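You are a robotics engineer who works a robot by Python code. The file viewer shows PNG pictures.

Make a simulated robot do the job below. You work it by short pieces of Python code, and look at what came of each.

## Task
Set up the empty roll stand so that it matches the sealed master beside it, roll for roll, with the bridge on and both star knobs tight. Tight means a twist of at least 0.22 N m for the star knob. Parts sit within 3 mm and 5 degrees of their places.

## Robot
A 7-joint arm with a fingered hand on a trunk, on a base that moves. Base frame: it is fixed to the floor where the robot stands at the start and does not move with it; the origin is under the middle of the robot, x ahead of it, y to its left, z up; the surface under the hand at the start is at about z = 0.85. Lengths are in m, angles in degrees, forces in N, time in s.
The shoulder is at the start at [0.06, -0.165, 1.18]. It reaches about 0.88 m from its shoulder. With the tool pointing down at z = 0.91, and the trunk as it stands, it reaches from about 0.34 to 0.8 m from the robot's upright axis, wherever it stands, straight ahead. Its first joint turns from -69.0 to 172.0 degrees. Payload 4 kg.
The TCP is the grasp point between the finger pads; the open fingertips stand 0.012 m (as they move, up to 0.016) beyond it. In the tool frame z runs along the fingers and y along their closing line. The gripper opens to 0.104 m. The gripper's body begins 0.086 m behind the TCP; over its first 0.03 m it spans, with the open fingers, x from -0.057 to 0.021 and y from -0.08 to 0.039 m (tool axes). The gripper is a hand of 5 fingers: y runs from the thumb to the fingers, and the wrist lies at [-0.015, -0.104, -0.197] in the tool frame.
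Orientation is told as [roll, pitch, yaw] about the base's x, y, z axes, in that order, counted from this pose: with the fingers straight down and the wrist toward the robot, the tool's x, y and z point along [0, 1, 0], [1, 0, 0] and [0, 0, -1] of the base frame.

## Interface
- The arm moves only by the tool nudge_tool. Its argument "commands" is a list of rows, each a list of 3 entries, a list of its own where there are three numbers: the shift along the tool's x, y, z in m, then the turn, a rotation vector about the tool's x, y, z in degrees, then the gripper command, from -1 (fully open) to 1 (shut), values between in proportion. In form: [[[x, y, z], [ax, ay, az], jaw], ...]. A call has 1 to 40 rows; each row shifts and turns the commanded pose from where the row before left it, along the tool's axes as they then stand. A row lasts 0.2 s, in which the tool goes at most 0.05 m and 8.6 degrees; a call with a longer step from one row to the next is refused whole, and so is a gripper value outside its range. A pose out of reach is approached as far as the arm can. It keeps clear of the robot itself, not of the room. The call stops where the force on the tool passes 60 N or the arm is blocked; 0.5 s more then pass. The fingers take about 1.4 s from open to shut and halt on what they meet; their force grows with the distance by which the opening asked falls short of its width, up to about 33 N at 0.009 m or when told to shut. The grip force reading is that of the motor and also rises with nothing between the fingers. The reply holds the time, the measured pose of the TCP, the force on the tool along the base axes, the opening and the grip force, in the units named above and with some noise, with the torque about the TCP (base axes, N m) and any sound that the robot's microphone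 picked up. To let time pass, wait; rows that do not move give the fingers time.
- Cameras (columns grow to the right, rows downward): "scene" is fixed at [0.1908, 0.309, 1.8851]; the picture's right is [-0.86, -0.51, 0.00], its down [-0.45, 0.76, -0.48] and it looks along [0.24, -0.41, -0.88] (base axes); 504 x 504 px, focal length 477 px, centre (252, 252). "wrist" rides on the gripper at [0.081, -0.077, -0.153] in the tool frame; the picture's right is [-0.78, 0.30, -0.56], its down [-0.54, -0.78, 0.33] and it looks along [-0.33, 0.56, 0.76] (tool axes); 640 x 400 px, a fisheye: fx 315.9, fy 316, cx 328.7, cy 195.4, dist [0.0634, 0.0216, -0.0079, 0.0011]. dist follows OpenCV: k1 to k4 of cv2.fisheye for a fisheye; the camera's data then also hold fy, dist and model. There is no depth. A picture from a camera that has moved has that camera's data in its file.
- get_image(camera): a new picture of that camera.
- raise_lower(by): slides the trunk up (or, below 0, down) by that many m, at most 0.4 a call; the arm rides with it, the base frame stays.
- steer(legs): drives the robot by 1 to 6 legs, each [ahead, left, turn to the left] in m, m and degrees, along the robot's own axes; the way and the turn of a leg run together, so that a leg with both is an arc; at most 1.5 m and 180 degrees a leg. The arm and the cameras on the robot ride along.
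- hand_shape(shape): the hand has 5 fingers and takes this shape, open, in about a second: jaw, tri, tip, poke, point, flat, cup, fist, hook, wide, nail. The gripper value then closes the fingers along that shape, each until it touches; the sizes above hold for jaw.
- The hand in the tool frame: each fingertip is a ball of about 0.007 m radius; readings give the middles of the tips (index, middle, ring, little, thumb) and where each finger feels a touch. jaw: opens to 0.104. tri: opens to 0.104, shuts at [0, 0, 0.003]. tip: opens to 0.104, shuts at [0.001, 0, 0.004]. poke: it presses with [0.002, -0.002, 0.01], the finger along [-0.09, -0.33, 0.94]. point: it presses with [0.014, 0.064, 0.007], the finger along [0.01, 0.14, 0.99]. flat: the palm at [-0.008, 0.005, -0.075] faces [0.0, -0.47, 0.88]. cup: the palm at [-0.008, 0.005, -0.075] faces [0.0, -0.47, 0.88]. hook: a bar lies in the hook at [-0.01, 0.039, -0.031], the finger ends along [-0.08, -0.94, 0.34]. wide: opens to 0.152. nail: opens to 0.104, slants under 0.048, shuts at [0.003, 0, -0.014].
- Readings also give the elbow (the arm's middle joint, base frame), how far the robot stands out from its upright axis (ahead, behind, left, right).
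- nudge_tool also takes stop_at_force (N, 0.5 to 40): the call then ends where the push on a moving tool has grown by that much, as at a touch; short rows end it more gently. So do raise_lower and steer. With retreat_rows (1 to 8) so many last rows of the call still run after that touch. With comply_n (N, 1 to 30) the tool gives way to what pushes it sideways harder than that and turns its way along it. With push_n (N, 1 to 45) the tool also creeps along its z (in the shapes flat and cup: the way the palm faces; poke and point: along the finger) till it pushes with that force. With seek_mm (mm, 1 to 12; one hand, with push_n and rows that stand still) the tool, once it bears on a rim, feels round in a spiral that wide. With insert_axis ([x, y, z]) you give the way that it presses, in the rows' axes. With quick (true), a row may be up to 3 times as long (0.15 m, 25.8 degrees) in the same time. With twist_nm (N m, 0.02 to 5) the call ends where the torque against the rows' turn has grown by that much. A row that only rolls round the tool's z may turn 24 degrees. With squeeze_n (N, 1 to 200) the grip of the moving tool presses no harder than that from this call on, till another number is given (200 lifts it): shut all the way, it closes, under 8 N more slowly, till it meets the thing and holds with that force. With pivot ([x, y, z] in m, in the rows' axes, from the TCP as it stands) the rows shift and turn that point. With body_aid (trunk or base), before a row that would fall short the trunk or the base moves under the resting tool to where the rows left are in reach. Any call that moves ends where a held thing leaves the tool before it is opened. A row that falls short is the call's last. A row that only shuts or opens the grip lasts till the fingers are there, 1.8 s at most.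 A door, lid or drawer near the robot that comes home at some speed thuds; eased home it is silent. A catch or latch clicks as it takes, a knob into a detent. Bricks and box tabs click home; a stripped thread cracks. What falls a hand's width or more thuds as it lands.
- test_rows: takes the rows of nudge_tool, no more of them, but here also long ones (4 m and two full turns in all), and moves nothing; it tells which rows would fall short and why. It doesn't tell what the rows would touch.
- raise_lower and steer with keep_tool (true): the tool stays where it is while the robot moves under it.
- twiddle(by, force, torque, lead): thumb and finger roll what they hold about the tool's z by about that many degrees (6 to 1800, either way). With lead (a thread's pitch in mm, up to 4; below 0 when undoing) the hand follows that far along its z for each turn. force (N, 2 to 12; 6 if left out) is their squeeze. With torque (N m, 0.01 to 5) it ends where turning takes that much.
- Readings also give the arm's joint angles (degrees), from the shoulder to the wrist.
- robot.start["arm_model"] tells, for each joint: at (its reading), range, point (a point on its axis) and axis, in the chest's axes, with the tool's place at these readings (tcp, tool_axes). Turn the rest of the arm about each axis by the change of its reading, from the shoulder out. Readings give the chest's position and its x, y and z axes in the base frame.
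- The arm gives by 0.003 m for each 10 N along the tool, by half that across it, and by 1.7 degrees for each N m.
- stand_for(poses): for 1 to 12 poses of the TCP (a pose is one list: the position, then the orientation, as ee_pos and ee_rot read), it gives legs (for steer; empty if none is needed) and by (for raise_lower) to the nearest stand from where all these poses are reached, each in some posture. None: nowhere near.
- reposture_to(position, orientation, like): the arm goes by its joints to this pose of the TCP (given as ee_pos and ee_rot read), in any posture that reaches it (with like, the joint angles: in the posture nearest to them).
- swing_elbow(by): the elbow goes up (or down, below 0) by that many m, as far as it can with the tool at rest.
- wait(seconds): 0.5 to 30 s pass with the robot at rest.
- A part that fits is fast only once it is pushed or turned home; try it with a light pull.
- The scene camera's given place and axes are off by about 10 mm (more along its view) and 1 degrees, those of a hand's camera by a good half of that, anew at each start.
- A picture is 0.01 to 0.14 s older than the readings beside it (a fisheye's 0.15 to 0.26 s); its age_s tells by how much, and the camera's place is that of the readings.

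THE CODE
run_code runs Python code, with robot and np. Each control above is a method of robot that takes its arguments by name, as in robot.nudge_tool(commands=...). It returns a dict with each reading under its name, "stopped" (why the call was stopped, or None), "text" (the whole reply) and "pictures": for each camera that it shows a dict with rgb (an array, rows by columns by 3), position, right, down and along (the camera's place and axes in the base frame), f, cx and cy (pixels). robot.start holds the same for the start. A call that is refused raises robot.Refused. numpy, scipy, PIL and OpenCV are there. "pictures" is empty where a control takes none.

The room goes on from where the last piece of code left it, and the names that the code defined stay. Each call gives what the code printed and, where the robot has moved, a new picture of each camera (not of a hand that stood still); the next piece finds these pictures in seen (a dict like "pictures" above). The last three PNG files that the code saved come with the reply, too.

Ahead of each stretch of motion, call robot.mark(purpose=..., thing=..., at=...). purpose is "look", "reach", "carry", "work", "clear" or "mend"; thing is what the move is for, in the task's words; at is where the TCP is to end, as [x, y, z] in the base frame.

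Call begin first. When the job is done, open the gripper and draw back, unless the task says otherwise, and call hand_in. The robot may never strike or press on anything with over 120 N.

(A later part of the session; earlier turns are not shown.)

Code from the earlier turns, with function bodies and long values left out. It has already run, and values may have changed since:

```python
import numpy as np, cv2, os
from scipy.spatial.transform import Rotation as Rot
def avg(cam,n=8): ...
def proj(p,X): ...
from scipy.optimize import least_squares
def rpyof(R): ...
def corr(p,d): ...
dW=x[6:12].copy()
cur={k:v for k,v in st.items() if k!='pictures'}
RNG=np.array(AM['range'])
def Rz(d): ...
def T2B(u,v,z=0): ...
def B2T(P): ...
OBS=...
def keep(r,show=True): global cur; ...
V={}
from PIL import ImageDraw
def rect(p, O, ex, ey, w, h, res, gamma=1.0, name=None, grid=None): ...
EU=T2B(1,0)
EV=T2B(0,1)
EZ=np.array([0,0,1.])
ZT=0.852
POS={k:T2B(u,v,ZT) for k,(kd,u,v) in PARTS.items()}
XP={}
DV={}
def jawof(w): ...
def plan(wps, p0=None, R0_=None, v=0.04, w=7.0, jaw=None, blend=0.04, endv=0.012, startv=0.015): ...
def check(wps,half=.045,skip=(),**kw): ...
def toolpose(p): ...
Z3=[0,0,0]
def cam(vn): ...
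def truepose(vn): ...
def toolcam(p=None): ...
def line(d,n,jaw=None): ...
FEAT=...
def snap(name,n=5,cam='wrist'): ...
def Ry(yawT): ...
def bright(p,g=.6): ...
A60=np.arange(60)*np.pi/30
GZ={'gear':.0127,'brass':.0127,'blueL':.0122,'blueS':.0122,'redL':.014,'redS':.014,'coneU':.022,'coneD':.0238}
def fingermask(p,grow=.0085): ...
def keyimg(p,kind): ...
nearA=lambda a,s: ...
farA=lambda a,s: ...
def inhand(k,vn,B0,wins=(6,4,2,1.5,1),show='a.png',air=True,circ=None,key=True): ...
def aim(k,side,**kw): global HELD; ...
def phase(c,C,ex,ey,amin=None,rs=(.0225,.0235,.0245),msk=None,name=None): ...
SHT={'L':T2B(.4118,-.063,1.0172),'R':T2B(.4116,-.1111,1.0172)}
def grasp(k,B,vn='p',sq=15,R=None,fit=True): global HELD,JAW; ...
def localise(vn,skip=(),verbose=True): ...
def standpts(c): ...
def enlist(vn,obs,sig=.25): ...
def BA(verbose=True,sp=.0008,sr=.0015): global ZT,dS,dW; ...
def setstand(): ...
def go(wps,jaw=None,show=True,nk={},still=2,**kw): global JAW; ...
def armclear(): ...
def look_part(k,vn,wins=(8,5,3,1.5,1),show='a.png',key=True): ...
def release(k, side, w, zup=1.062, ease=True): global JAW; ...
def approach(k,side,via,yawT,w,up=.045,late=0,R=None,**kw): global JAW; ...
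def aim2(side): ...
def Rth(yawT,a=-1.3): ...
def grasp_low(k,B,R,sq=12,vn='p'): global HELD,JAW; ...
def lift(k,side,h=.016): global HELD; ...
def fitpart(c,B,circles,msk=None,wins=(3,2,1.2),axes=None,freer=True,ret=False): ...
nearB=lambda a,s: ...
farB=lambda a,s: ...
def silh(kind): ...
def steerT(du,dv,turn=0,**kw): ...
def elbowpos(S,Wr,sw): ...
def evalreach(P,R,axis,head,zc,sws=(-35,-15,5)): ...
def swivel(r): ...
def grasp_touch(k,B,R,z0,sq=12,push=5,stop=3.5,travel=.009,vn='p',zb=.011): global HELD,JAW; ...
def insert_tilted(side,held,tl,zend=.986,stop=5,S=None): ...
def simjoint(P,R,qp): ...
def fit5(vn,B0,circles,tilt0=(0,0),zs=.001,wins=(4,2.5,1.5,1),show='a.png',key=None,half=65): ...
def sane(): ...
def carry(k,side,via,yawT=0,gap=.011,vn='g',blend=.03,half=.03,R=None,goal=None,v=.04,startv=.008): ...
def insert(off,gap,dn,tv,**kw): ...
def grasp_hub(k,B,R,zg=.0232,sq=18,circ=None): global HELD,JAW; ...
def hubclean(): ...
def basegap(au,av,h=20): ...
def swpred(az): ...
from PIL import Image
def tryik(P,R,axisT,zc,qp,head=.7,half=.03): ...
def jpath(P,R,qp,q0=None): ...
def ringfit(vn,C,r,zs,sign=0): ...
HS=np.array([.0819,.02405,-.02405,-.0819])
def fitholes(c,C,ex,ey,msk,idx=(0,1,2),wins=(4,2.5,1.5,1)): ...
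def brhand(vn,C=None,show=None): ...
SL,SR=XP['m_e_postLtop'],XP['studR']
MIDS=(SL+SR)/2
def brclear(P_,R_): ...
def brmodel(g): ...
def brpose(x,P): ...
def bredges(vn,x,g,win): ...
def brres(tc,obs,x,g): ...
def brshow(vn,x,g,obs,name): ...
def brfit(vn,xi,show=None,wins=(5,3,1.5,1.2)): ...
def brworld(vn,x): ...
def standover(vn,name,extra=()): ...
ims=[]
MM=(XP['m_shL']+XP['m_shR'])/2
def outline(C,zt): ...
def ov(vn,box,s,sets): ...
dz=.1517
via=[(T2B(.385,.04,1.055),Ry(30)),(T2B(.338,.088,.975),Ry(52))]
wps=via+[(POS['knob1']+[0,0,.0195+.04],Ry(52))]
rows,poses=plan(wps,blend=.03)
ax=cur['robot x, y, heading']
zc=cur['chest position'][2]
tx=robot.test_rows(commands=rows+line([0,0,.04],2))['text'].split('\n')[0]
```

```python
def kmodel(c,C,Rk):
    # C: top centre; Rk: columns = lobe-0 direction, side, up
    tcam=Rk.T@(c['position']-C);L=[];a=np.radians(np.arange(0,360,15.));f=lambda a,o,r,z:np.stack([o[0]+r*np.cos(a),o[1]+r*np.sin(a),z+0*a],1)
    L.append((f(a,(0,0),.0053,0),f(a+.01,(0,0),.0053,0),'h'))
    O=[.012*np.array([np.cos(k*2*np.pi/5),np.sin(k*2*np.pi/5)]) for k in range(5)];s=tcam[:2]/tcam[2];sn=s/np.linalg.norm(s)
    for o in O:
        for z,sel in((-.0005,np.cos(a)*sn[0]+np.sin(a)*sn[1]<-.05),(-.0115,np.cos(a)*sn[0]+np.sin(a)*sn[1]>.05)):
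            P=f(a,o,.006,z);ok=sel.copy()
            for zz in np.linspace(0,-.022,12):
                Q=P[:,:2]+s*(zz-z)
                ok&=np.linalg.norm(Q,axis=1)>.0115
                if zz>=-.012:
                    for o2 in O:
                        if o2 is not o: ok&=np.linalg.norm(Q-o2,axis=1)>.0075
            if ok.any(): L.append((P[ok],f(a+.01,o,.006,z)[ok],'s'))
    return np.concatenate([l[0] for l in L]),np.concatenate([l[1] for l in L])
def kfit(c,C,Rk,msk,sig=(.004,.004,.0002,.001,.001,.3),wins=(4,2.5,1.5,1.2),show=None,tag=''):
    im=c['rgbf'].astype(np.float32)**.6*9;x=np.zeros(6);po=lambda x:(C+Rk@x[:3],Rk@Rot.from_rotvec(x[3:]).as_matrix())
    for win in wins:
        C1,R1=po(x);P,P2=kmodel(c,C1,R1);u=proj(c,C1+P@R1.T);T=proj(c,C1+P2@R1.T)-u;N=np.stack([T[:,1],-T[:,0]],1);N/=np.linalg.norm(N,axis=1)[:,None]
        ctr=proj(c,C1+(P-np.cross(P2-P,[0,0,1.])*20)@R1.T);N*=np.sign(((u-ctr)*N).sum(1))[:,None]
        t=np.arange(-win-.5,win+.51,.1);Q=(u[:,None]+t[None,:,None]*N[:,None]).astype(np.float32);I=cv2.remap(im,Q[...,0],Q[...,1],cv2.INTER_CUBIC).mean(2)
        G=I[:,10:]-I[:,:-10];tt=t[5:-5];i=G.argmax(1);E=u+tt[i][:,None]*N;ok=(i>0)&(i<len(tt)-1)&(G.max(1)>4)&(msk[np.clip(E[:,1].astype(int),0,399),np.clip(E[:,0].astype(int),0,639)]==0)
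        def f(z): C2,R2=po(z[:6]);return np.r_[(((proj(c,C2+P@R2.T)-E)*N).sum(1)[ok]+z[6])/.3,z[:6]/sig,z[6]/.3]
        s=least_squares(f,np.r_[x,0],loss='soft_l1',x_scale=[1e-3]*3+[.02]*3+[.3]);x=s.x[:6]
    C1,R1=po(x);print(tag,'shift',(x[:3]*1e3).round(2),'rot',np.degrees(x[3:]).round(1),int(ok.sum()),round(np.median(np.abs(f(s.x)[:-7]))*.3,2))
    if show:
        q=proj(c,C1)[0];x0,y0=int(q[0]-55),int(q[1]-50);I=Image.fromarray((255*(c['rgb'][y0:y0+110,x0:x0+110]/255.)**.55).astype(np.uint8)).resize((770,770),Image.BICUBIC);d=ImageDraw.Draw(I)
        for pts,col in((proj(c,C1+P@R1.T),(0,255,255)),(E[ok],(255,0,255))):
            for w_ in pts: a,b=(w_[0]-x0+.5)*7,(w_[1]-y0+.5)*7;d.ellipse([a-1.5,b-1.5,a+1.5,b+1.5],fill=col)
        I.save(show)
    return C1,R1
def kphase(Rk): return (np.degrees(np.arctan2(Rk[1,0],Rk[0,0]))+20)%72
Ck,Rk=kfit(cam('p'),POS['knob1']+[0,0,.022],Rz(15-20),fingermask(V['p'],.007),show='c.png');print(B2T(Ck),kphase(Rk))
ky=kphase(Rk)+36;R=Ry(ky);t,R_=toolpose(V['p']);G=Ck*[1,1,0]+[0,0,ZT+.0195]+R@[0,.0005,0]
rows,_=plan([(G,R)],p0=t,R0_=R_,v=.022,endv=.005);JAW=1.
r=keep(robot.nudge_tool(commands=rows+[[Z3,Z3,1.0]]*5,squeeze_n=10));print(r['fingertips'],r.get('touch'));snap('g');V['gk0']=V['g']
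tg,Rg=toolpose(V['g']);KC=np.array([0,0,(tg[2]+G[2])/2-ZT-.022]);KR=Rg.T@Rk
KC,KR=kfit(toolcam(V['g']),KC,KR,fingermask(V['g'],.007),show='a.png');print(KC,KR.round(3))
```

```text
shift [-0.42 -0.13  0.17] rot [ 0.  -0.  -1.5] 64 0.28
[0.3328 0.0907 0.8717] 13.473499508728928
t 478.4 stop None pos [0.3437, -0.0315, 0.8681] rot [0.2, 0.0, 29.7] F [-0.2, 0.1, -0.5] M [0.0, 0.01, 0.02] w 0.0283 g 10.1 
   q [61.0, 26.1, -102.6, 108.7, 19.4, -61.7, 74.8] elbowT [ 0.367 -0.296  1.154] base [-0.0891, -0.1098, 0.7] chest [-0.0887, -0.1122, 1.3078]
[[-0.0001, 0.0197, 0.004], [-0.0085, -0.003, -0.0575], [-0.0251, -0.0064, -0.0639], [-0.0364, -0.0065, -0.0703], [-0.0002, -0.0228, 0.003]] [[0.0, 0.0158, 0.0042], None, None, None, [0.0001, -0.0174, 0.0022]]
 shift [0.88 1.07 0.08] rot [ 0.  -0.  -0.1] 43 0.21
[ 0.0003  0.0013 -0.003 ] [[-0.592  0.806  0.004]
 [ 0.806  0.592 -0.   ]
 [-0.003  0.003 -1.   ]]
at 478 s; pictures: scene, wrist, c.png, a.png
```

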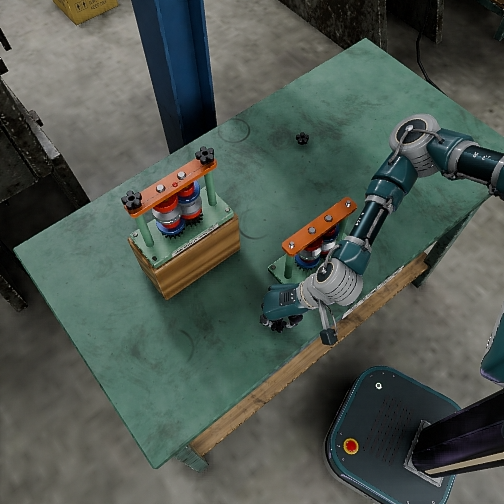

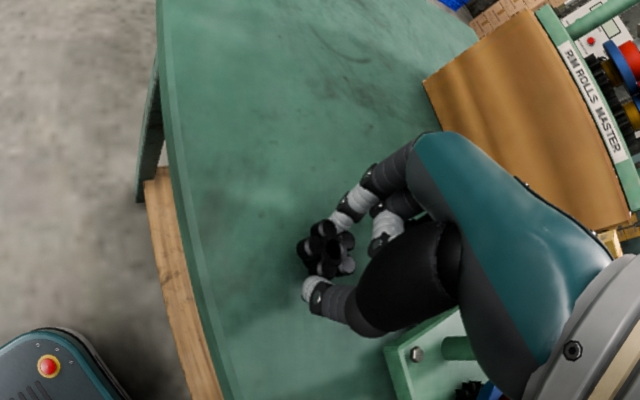

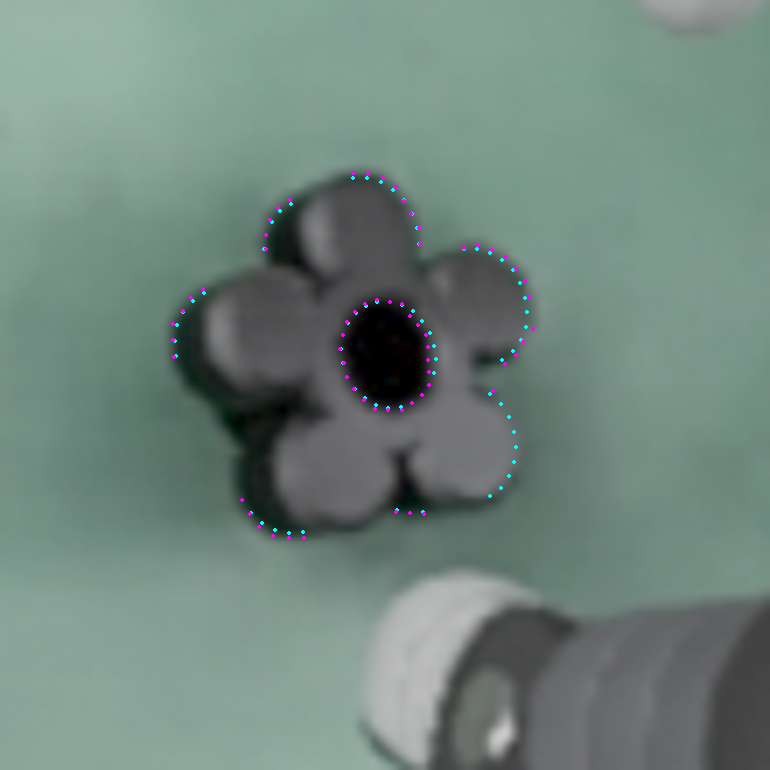

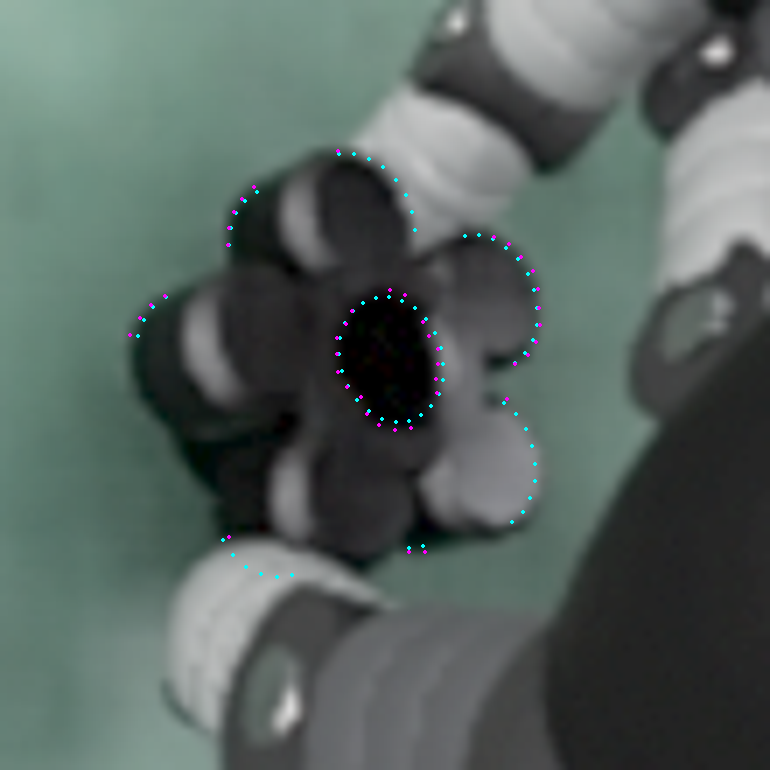

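```python
robot.mark(purpose='carry',thing='star knob onto the left stud',at=[float(a) for a in SL+[0,0,.017]])
r=keep(robot.nudge_tool(commands=line([0,0,-.004],1)+line([0,0,-.014],2)+[[Z3,Z3,JAW]]*2));print(r['fingertips'],r.get('touch'));snap('g')
KC1,KR1=kfit(toolcam(V['g']),KC,KR,fingermask(V['g'],.007),sig=(.003,.003,.0005,.05,.05,.2),show='b.png');print(KC1,KR1[:,2])
def kbottom(C,Rk): return C-.022*Rk[:,2]
tch=r.get('touch') or [None]*5
if tch[0] and tch[4] and np.linalg.norm(KC1-KC)<.003:
    Rg=Ry(70);goal=SL+[0,0,.007]-Rg@kbottom(KC1,KR)
    wps=[(T2B(.336,.088,1.0),Ry(52)),(T2B(.368,.047,1.066),Ry(62)),(goal+[0,0,.015],Rg),(goal,Rg)]
    kw=dict(blend=.025,startv=.008,endv=.005,v=.035)
    if check(wps,half=.025,skip=('stacks','plate'),**kw):
        r=go(wps,**kw);print(r['fingertips'],r.get('touch'),cur["joints allow a turn about the tool's z of"]);snap('h');localise('h')
        KC2,KR2=kfit(toolcam(V['h']),KC1,KR,fingermask(V['h'],.007),sig=(.003,.003,.0005,.05,.05,.2),show='a.png');print(KC2,KR2[:,2])
```

```text
t 479.5 stop None pos [0.3428, -0.0311, 0.8868] rot [0.2, 0.0, 29.7] F [0.8, -0.3, 0.1] M [0.0, 0.01, -0.01] w 0.0283 g 10.2 
   q [62.4, 26.7, -101.5, 111.1, 21.3, -63.6, 74.2] elbowT [ 0.372 -0.295  1.161] base [-0.0891, -0.1098, 0.7] chest [-0.0887, -0.1123, 1.3078]
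[[-0.0001, 0.0197, 0.004], [-0.0085, -0.003, -0.0575], [-0.0248, -0.0048, -0.0651], [-0.037, -0.0057, -0.0711], [-0.0002, -0.0228, 0.003]] [[-0.0001, 0.016, 0.0046], None, None, None, [-0.0002, -0.0169, 0.0027]]
 shift [-0.93  0.51  1.23] rot [-2.  -0.6 -0.7] 44 0.2
[ 0.0013  0.0009 -0.0042] [ 0.0382  0.0123 -0.9992]
11 rows; clear ('stand', (0.011, 'hand')) ; every row is in reach
t 482.2 stop None pos [0.3854, -0.1448, 1.0505] rot [-0.1, -0.1, 49.6] F [0.4, 0.6, -0.7] M [-0.01, -0.02, -0.02] w 0.0284 g 10.0 
   q [82.7, 51.5, -93.0, 120.2, 65.6, -50.6, 26.7] elbowT [ 0.368 -0.429  1.283] base [-0.0891, -0.1098, 0.7] chest [-0.0891, -0.1155, 1.3122]
[[-0.0001, 0.0197, 0.004], [-0.0085, -0.003, -0.0575], [-0.0248, -0.0048, -0.0651], [-0.037, -0.0057, -0.0711], [0.0001, -0.0226, 0.0028]] [[0.0002, 0.0159, 0.0047], None, None, None, [-0.0008, -0.0171, 0.0023]] [140.0, -190.0]
localise {'m_e_scrFL': [-0.2, 0.5], 'shL': [0.1, -0.2]} shift [ 0.6  1.4 -0.8]
 shift [-0.34 -0.44  0.53] rot [ 0.4 -0.7  0.8] 50 0.29
[ 0.0012  0.0004 -0.0048] [ 0.0052 -0.0141 -0.9999]
at 482 s; pictures: scene, wrist, b.png, a.png
```

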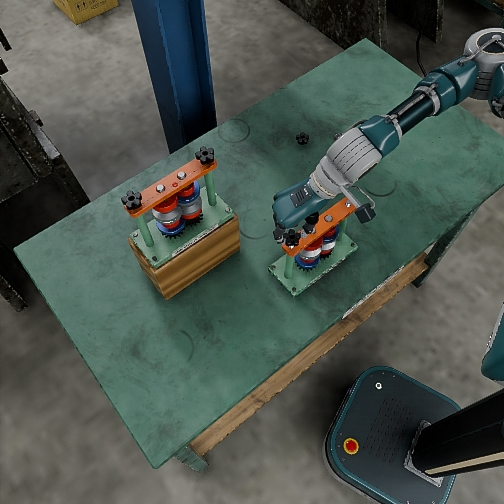

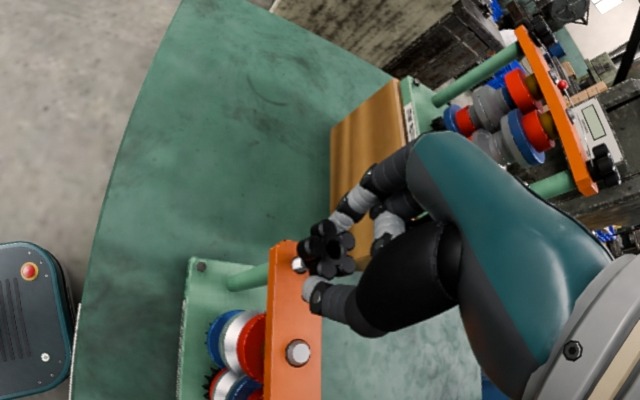

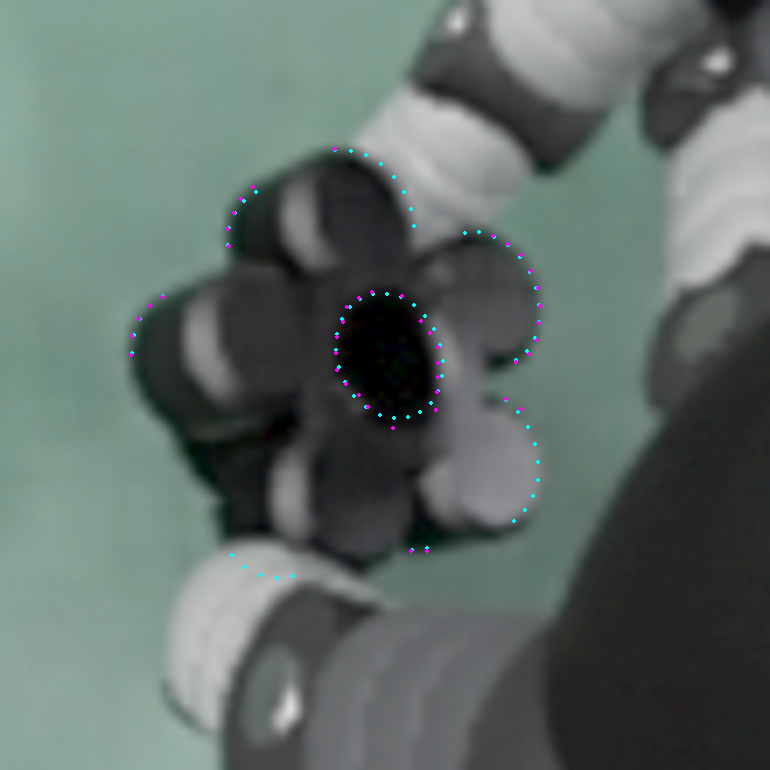

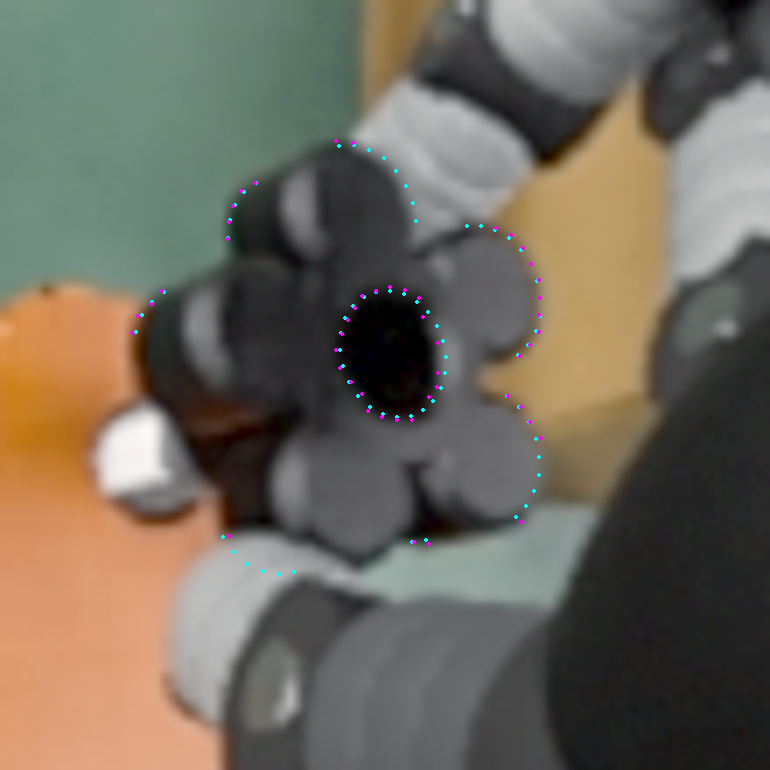

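```python
ZB=1.0143
def kaim(S,vn='h',show='a.png'):
    global KC2,KR2
    KC2,KR2=kfit(toolcam(V[vn]),KC,KR,fingermask(V[vn],.007),sig=(.003,.003,.0001,.001,.001,.2));kb=kbottom(KC2,KR2)
    tv,Rv=truepose(vn);s=Rv.T@(S-tv);dn=Rv.T@[0,0,-1.];gap=(s-kb)@dn;off=s-kb-gap*dn
    print('kb',(kb*1e3).round(1),'gap',round(gap*1e3,1),'off',(off*1e3).round(1),'tilt',rpyof(Rv).round(2),'tv',tv)
    Cc=np.stack([np.cos(A60),np.sin(A60),0*A60],1)[::2]
    if show: ov(vn,(255,205,385,385),7,[(S*[1,1,0]+[0,0,ZB]+.0059*Cc,(0,0,255)),(S+.004*Cc,(0,255,0)),(tv+(kb+.01*Cc)@Rv.T,(255,255,0)),(SHT['L']+.0063*Cc,(0,0,255)),(SHT['R']+.0063*Cc,(0,0,255)),(outline(MIDS,ZB),(0,255,255))]).save(show)
    return off,gap,dn,tv,kb
A=kaim(SL)
```

```text
shift [ 0.08 -0.04  0.02] rot [ 0.  -0.   0.5] 49 0.26
kb [ 0.2  1.4 19. ] gap 5.9 off [-0.4 -3.3  0. ] tilt [-0.03  0.05 49.73] tv [ 0.3862 -0.1434  1.0499]
at 482 s; pictures: a.png
```

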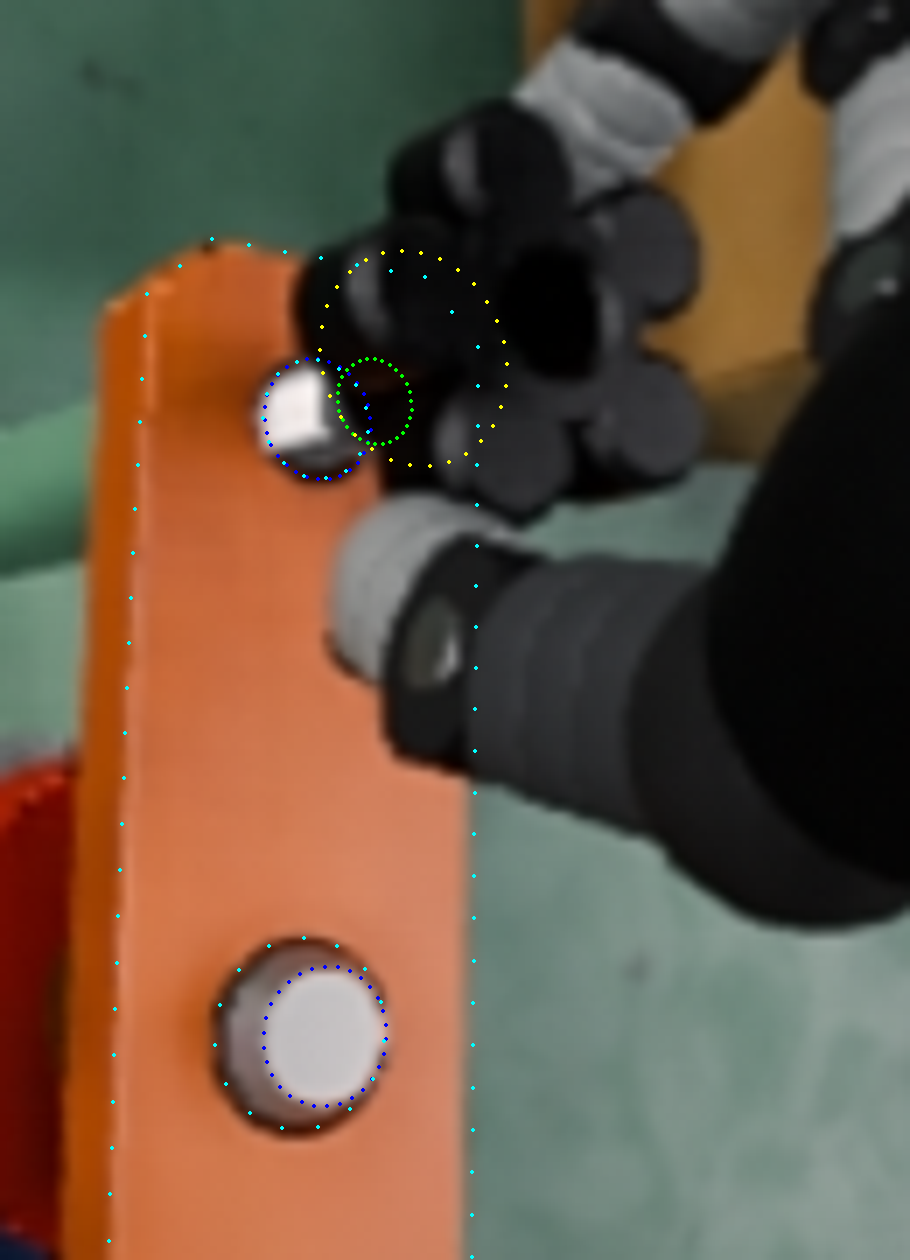

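```python
off,gap,dn,tv,kb=A
rows=line(off+[.0002,-.0001,0]+dn*.002,2)+line(dn*.012,10)
r=keep(robot.nudge_tool(commands=rows,stop_at_force=2.5));print(r['fingertips'],r.get('touch'),[l for l in r['text'].split('\n') if 'sound' in l or 'hear' in l])
snap('h');localise('h');A=kaim(SL)
```

```text
t 484.8 stop stopped in row 10: the force on the tool changed by as much as was asked; the commanded pose now lies on the row's line, as far along as the tool got pos [0.3834, -0.1493, 1.0406] rot [-0.1, -0.1, 49.6] F [2.2, 0.8, -0.7] M [0.01, -0.02, 0.01] w 0.0285 g 10.0 
   q [81.5, 52.1, -93.3, 120.5, 64.2, -49.8, 26.8] elbowT [ 0.366 -0.428  1.277] base [-0.0891, -0.1097, 0.8] chest [-0.0887, -0.1135, 1.3109]
[[-0.0009, 0.0213, 0.0047], [-0.0085, -0.003, -0.0575], [-0.0248, -0.0048, -0.0651], [-0.037, -0.0057, -0.0711], [0.0001, -0.0226, 0.0028]] [[-0.0002, 0.017, 0.0036], None, None, None, [-0.0008, -0.0163, 0.0025]] []
localise {'m_e_scrFL': [-0.1, 0.1], 'shL': [0.0, -0.1]} shift [ 0.6  2.7 -0.2]
 shift [0.14 0.03 0.03] rot [0.  0.  0.1] 40 0.4
kb [ 0.2  1.5 19. ] gap -3.6 off [-0.1 -0.1 -0. ] tilt [-0.05 -0.08 49.69] tv [ 0.3843 -0.1462  1.0404]
at 485 s; pictures: scene, wrist, a.png
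```

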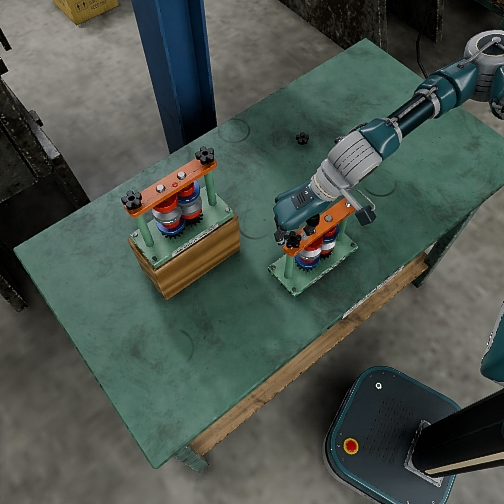

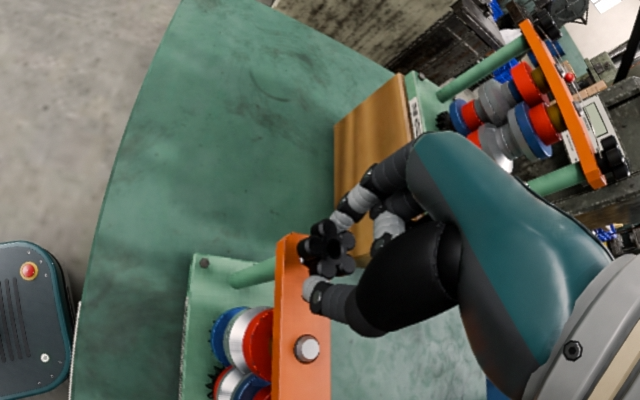

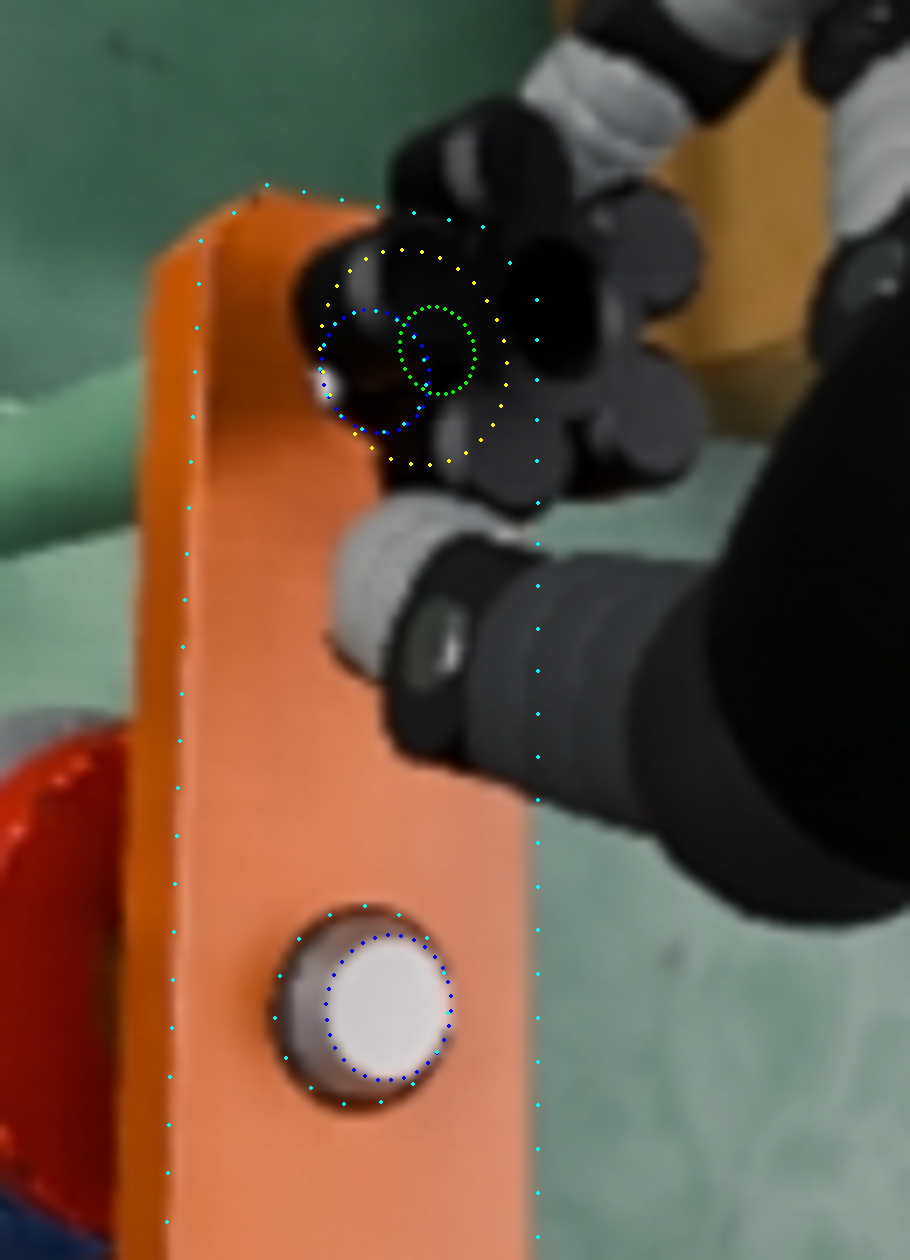

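```python
robot.mark(purpose='work',thing='star knob on the left stud: start the thread',at=[float(a) for a in SL+[0,0,.014]])
tv,Rv=truepose('h')
rows=[[[float(a) for a in Rv.T@[.0004,.0001,0]],Z3,JAW],[Z3,Z3,JAW],[Z3,[0,0,4.],JAW]]+[[Z3,[0,0,8.],JAW]]*10+[[Z3,[0,0,4.],JAW],[Z3,Z3,JAW],[Z3,Z3,JAW]]
tx=robot.test_rows(commands=rows)['text'].split('\n')[0];print(tx)
if tx.startswith('every'):
    r=keep(robot.nudge_tool(commands=rows,push_n=3,twist_nm=.1,pivot=[.0002,.0014,0]));print(r['fingertips'],r.get('touch'));print(r['text'][:200],r.get('mean force'),armclear())
    snap('h');localise('h');A=kaim(SL)
```

```text
every row is in reach
t 488.1 stop None pos [0.3851, -0.145, 1.0364] rot [0.2, -0.3, -38.1] F [2.4, 3.5, 3.2] M [-0.02, 0.01, 0.03] w 0.0292 g 9.9 
   q [69.9, 27.6, -83.0, 118.0, 40.3, -116.7, 118.0] elbowT [ 0.389 -0.296  1.202] base [-0.0891, -0.1098, 0.7] chest [-0.0882, -0.1128, 1.3114]
[[0.0005, 0.0203, 0.0039], [-0.0085, -0.003, -0.0575], [-0.0248, -0.0048, -0.0651], [-0.037, -0.0057, -0.0711], [0.0006, -0.0216, 0.0032]] [[0.0001, 0.0175, 0.0043], None, None, None, [-0.0014, -0.0173, 0.003]]
clock: 488.1
ee_pos: [0.3851, -0.145, 1.0364]
ee_rot: [0.2, -0.3, -38.1]
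wrist_force: [2.4, 3.5, 3.2]
mean force: [2.11, 2.97, 2.59]
wrist_torque: [-0.02, 0.01, 0.03]
gripper_width: 0.0292
grasp_force [2.11, 2.97, 2.59] ('stand', (0.004, 'hand'))
localise {'m_e_scrBL': [0.0, 0.1], 'm_e_scrFL': [-0.0, -0.1]} shift [-0.9 -0.3 -0.5]
 shift [0.28 0.58 0.03] rot [-0.  -0.   1.3] 46 0.39
kb [ 0.5  1.9 19. ] gap -8.2 off [ 0.5 -1.2 -0. ] tilt [  0.21  -0.27 -38.08] tv [ 0.3839 -0.1455  1.0358]
at 488 s; pictures: scene, wrist, a.png
```

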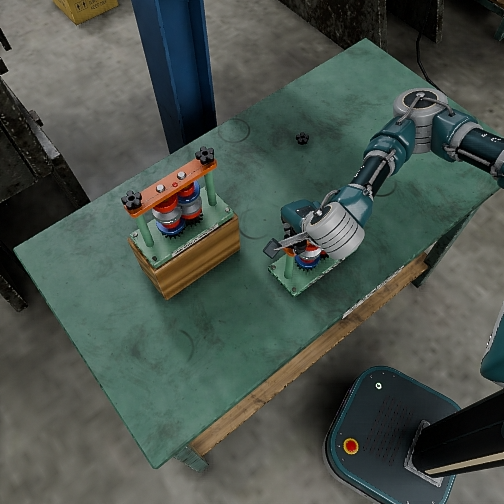

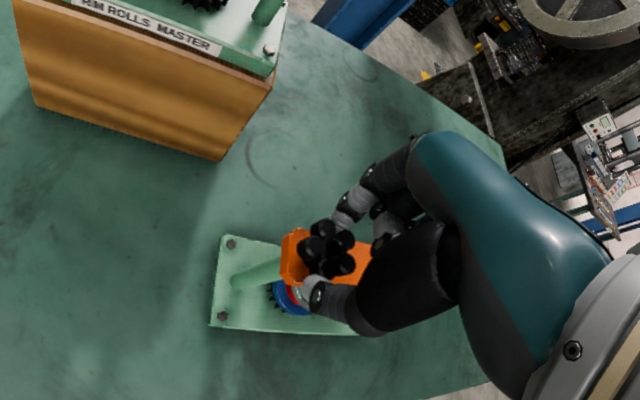

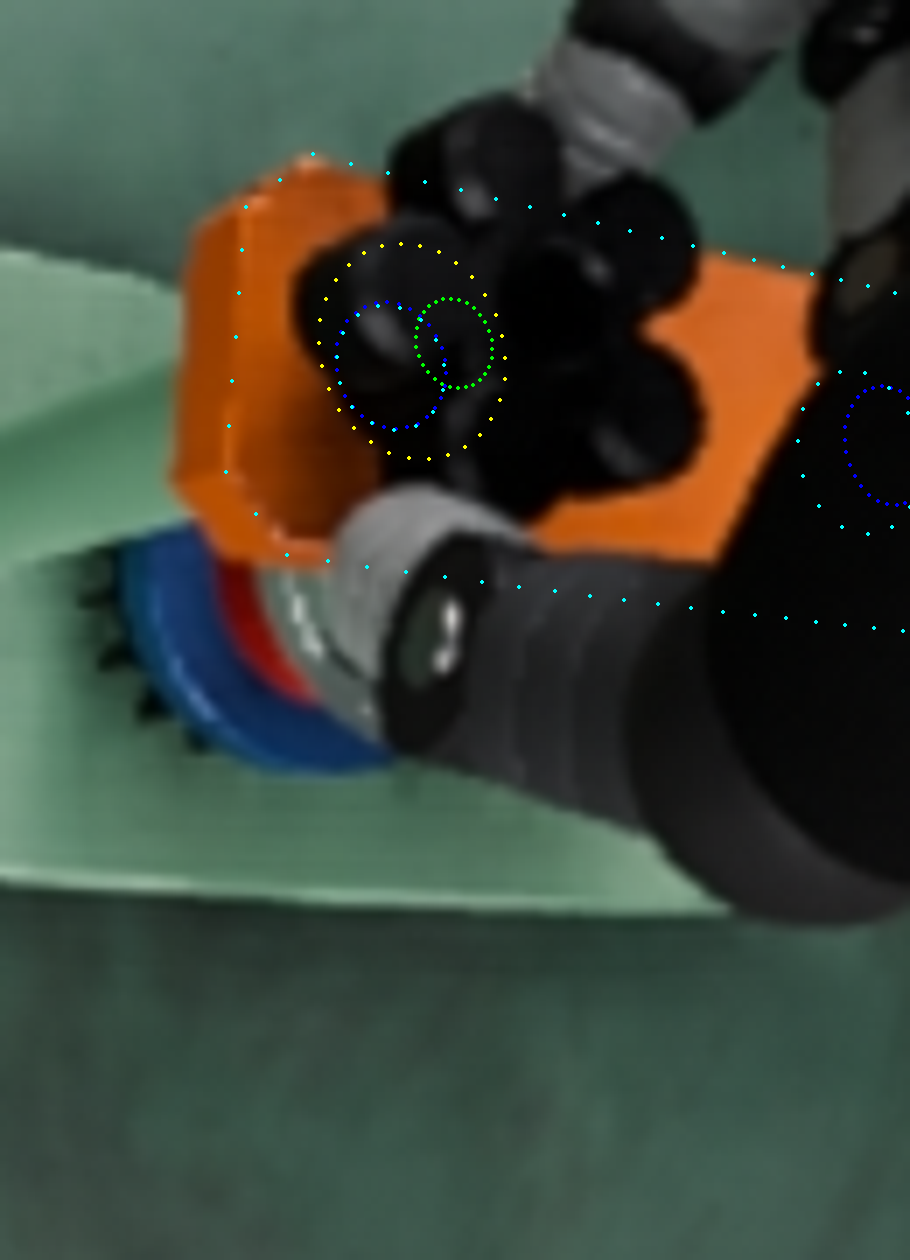

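```python
print(cur["joints allow a turn about the tool's z of"],RNG[5])
print(robot.test_rows(commands=[[Z3,[0,0,8.],JAW]]*6)['text'].split('\n')[0])
print([ (j.get('range'),j.get('at')) if isinstance(j,dict) else j for j in (robot.start['arm_model']['joints'] if 'joints' in robot.start['arm_model'] else [])], robot.start['arm_model'].keys() if isinstance(robot.start['arm_model'],dict) else '')
```

```text
[50.0, -280.0] [-115.  115.]
every row is in reach
[] dict_keys(['at', 'range', 'point', 'axis', 'slides', 'tcp', 'tool_axes'])
at 488 s; pictures: scene, wrist
```

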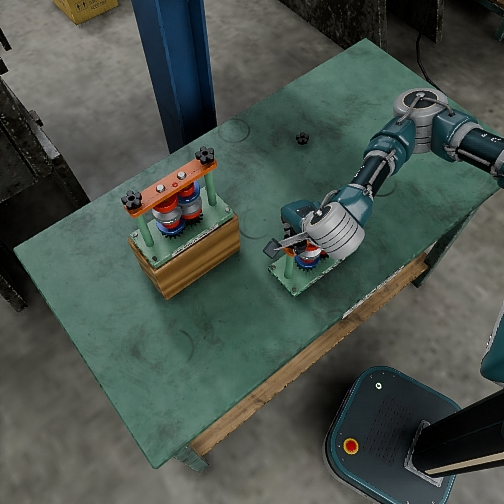

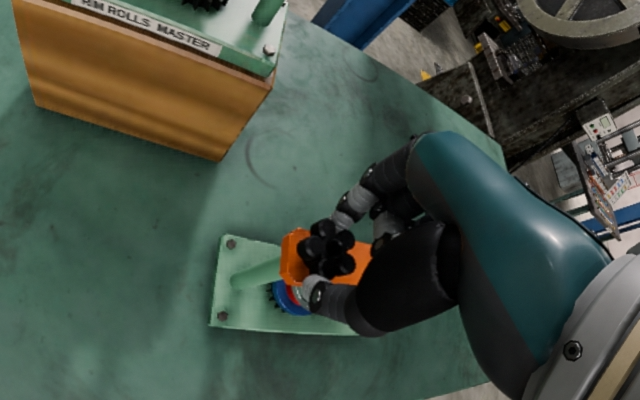

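```python
robot.mark(purpose='work',thing='star knob on the left stud: screw down tight',at=[float(a) for a in SL+[0,0,.009]])
r=keep(robot.twiddle(by=900,force=6,torque=.32,lead=1.5));print(r['text'])
snap('h');localise('h')
def kworld(S,vn='h',z0=None,show='a.png'):
    c=cam(vn);m=fingermask(V[vn],.007);best=None;import io,contextlib
    for ph in range(0,72,12):
        with contextlib.redirect_stdout(io.StringIO()) as f_: C1,R1=kfit(c,S*[1,1,0]+[0,0,z0],Rz(ph-20),m,sig=(.0003,.0003,.003,.001,.001,.2))
        w=f_.getvalue().split();sc_=float(w[-2])/(float(w[-1])+.15)
        if best is None or sc_>best[0]: best=(sc_,C1,R1)
    C1,R1=kfit(c,S*[1,1,0]+[0,0,best[1][2]],best[2],m,sig=(.0003,.0003,.003,.001,.001,.2),show=show);print('knob top',B2T(C1).round(4),'phase',round(kphase(R1),1));return C1,R1
kworld(SL,z0=1.037)
```

```text
t 531.9 stop None pos [0.3826, -0.1475, 1.0312] rot [-0.1, -0.3, -38.2] F [0.9, 0.5, -0.7] M [0.03, 0.0, 0.02] w 0.0327 g 0.0 
   q [71.4, 27.8, -85.4, 117.8, 41.6, -115.3, 119.5] elbowT [ 0.391 -0.294  1.213] base [-0.0891, -0.1098, 0.7] chest [-0.0894, -0.1139, 1.3105]
clock: 531.9
ee_pos: [0.3826, -0.1475, 1.0312]
ee_rot: [-0.1, -0.3, -38.2]
wrist_force: [0.9, 0.5, -0.7]
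wrist_torque: [0.03, 0.0, 0.02]
gripper_width: 0.0327
grasp_force: 0.0
shape: tip
fingertips: [[0.0092, 0.0248, 0.0053], [-0.0091, -0.0029, -0.0503], [-0.0252, -0.0059, -0.0598], [-0.037, -0.0057, -0.066], [-0.0082, -0.0227, 0.0045]]
touch: [[0.009, 0.0191, 0.0047], -, -, -, -]
joint angles: [71.4, 27.8, -85.4, 117.8, 41.6, -115.3, 119.5]
elbow: [0.2672, -0.4105, 1.2131]
trunk travel left (down, up): [-0.806, 0.104]
robot x, y, heading: [-0.0891, -0.1098, 0.7]
stands out: [0.525, 0.24, 0.24, 0.371]
chest position: [-0.0894, -0.1139, 1.3105]
chest axes: [[0.9999, 0.0162, -0.0026], [-0.0162, 0.9999, 0.0021], [0.0027, -0.002, 1.0]]
stops so far: 1
fingers rolled: 902.0
strokes: 22
localise {'m_e_scrBL': [-0.0, 0.0]} shift [ 0.1  0.7 -0.3]
 shift [-1.1   1.12  0.26] rot [ 0.  -0.   0.1] 56 0.24
knob top [ 0.4105 -0.0034  1.0375] phase 69.8
at 532 s; pictures: scene, wrist, a.png
```

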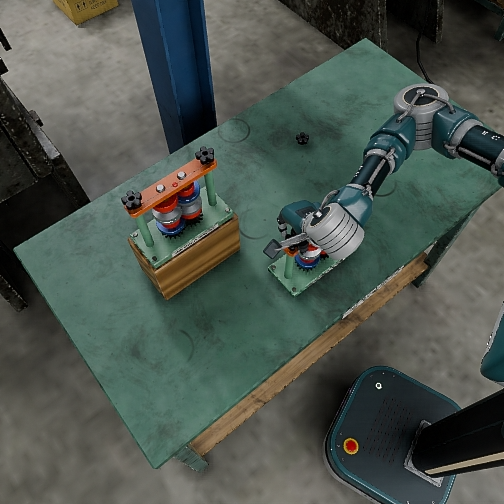

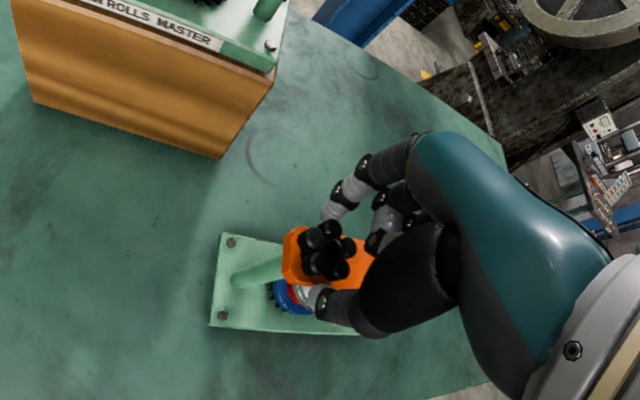

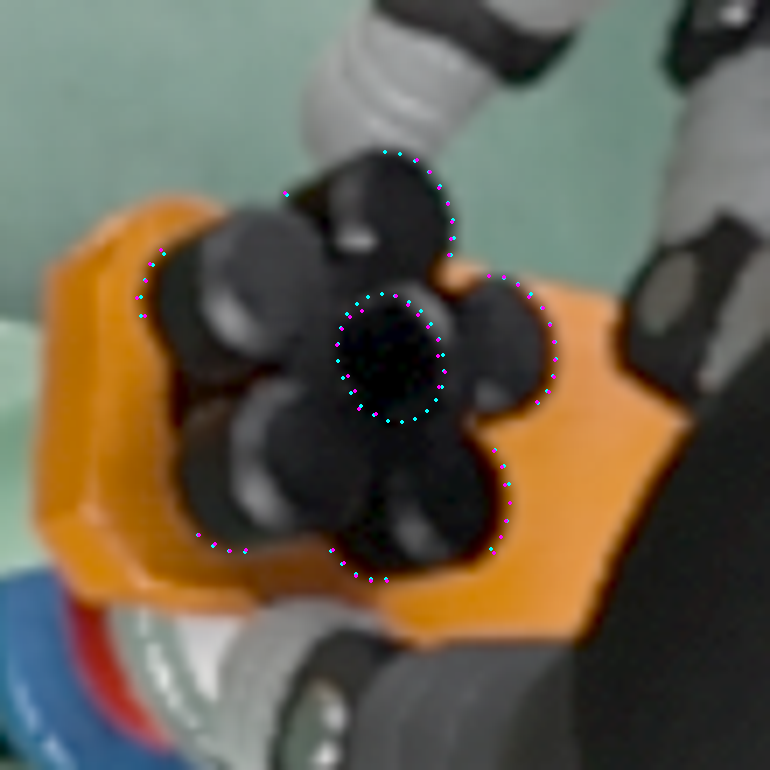

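```python
V['k1a']=V['h']
def localise2(vn,knobs=(),show=None,box=(190,200,400,350),s=6):
    # pose from screws, shaft tips and the bridge's outline
    p=V[vn];m=fingermask(p,.009);lite={k:p[k] for k in p if k not in('rgb','rgbf','spl','st','r')};im=p['rgbf'].astype(np.float32);key=np.stack([im[...,0]-im[...,1],im[...,2]-im[...,1]],-1)
    d=DV.get(vn,np.zeros(6)).copy()
    for win in(3,2,1.5):
        DV[vn]=d;c=cam(vn);PX=[];UV=[]
        for k in('m_e_scrBL','m_e_scrFL','e_scrFR'):
            u=proj(c,XP[k])[0]
            if not(8<u[0]<632 and 8<u[1]<392) or m[int(u[1]),int(u[0])]: continue
            B,rs,n_,e=fitpart(c,XP[k],FEAT[k],wins=(win,1.5,1))
            if n_>35 and e<.4 and abs(rs[0]-.0053)<.0009: PX.append(XP[k]);UV.append(proj(c,B)[0])
        for S in(SHT['L'],SHT['R']):
            u=proj(c,S)[0]
            if not(8<u[0]<632 and 8<u[1]<392) or m[int(u[1]),int(u[0])]: continue
            B,rs,n_,e=fitpart(c,S*[1,1,0]+[0,0,1.0186],FEAT['shL'],wins=(win,1.5,1))
            if n_>45 and e<.3 and abs(rs[0]-.0063)<.0007: PX.append(S*[1,1,0]+[0,0,1.0186]);UV.append(proj(c,B)[0])
        PX=np.array(PX).reshape(-1,3);UV=np.array(UV).reshape(-1,2)
        f=lambda d:np.r_[((proj(corr(lite,dW+d),PX)-UV)/.25).ravel(),d[:3]/.0015,d[3:]/.0015]
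        d=least_squares(f,d,loss='soft_l1',x_scale=1e-3).x
    DV[vn]=d;print('loc2',len(PX),(f(d)[:-6]*.25).round(1),'shift',((truepose(vn)[0]-toolpose(p)[0])*1e3).round(1),'tv',truepose(vn)[0])
localise2('h')
C1,R1=kworld(SL,z0=1.037,show=None)
Cc=np.stack([np.cos(A60),np.sin(A60),0*A60],1)[::2]
ov('h',(205,205,385,335),8,[(outline(MIDS,ZB),(0,255,255)),(C1+.0053*Cc,(255,0,255)),(SL*[1,1,0]+[0,0,ZB]+.01*Cc,(0,255,0)),(XP['m_e_scrBL']+.0053*Cc,(0,0,255)),(XP['m_e_scrFL']+.0053*Cc,(0,0,255))]).save('a.png')
sc=avg('scene');Image.fromarray(sc['rgb'][200:290,255:365]).resize((1100,900),Image.LANCZOS).save('b.png')
```

```text
loc2 2 [-0.  0.  0. -0.] shift [ 0.2  0.6 -0.6] tv [ 0.3834 -0.1464  1.031 ]
 shift [ 0.43  1.04 -0.04] rot [-0.   0.   0.1] 58 0.27
knob top [ 0.4107 -0.0038  1.0368] phase 69.7
at 532 s; pictures: a.png, b.png
```

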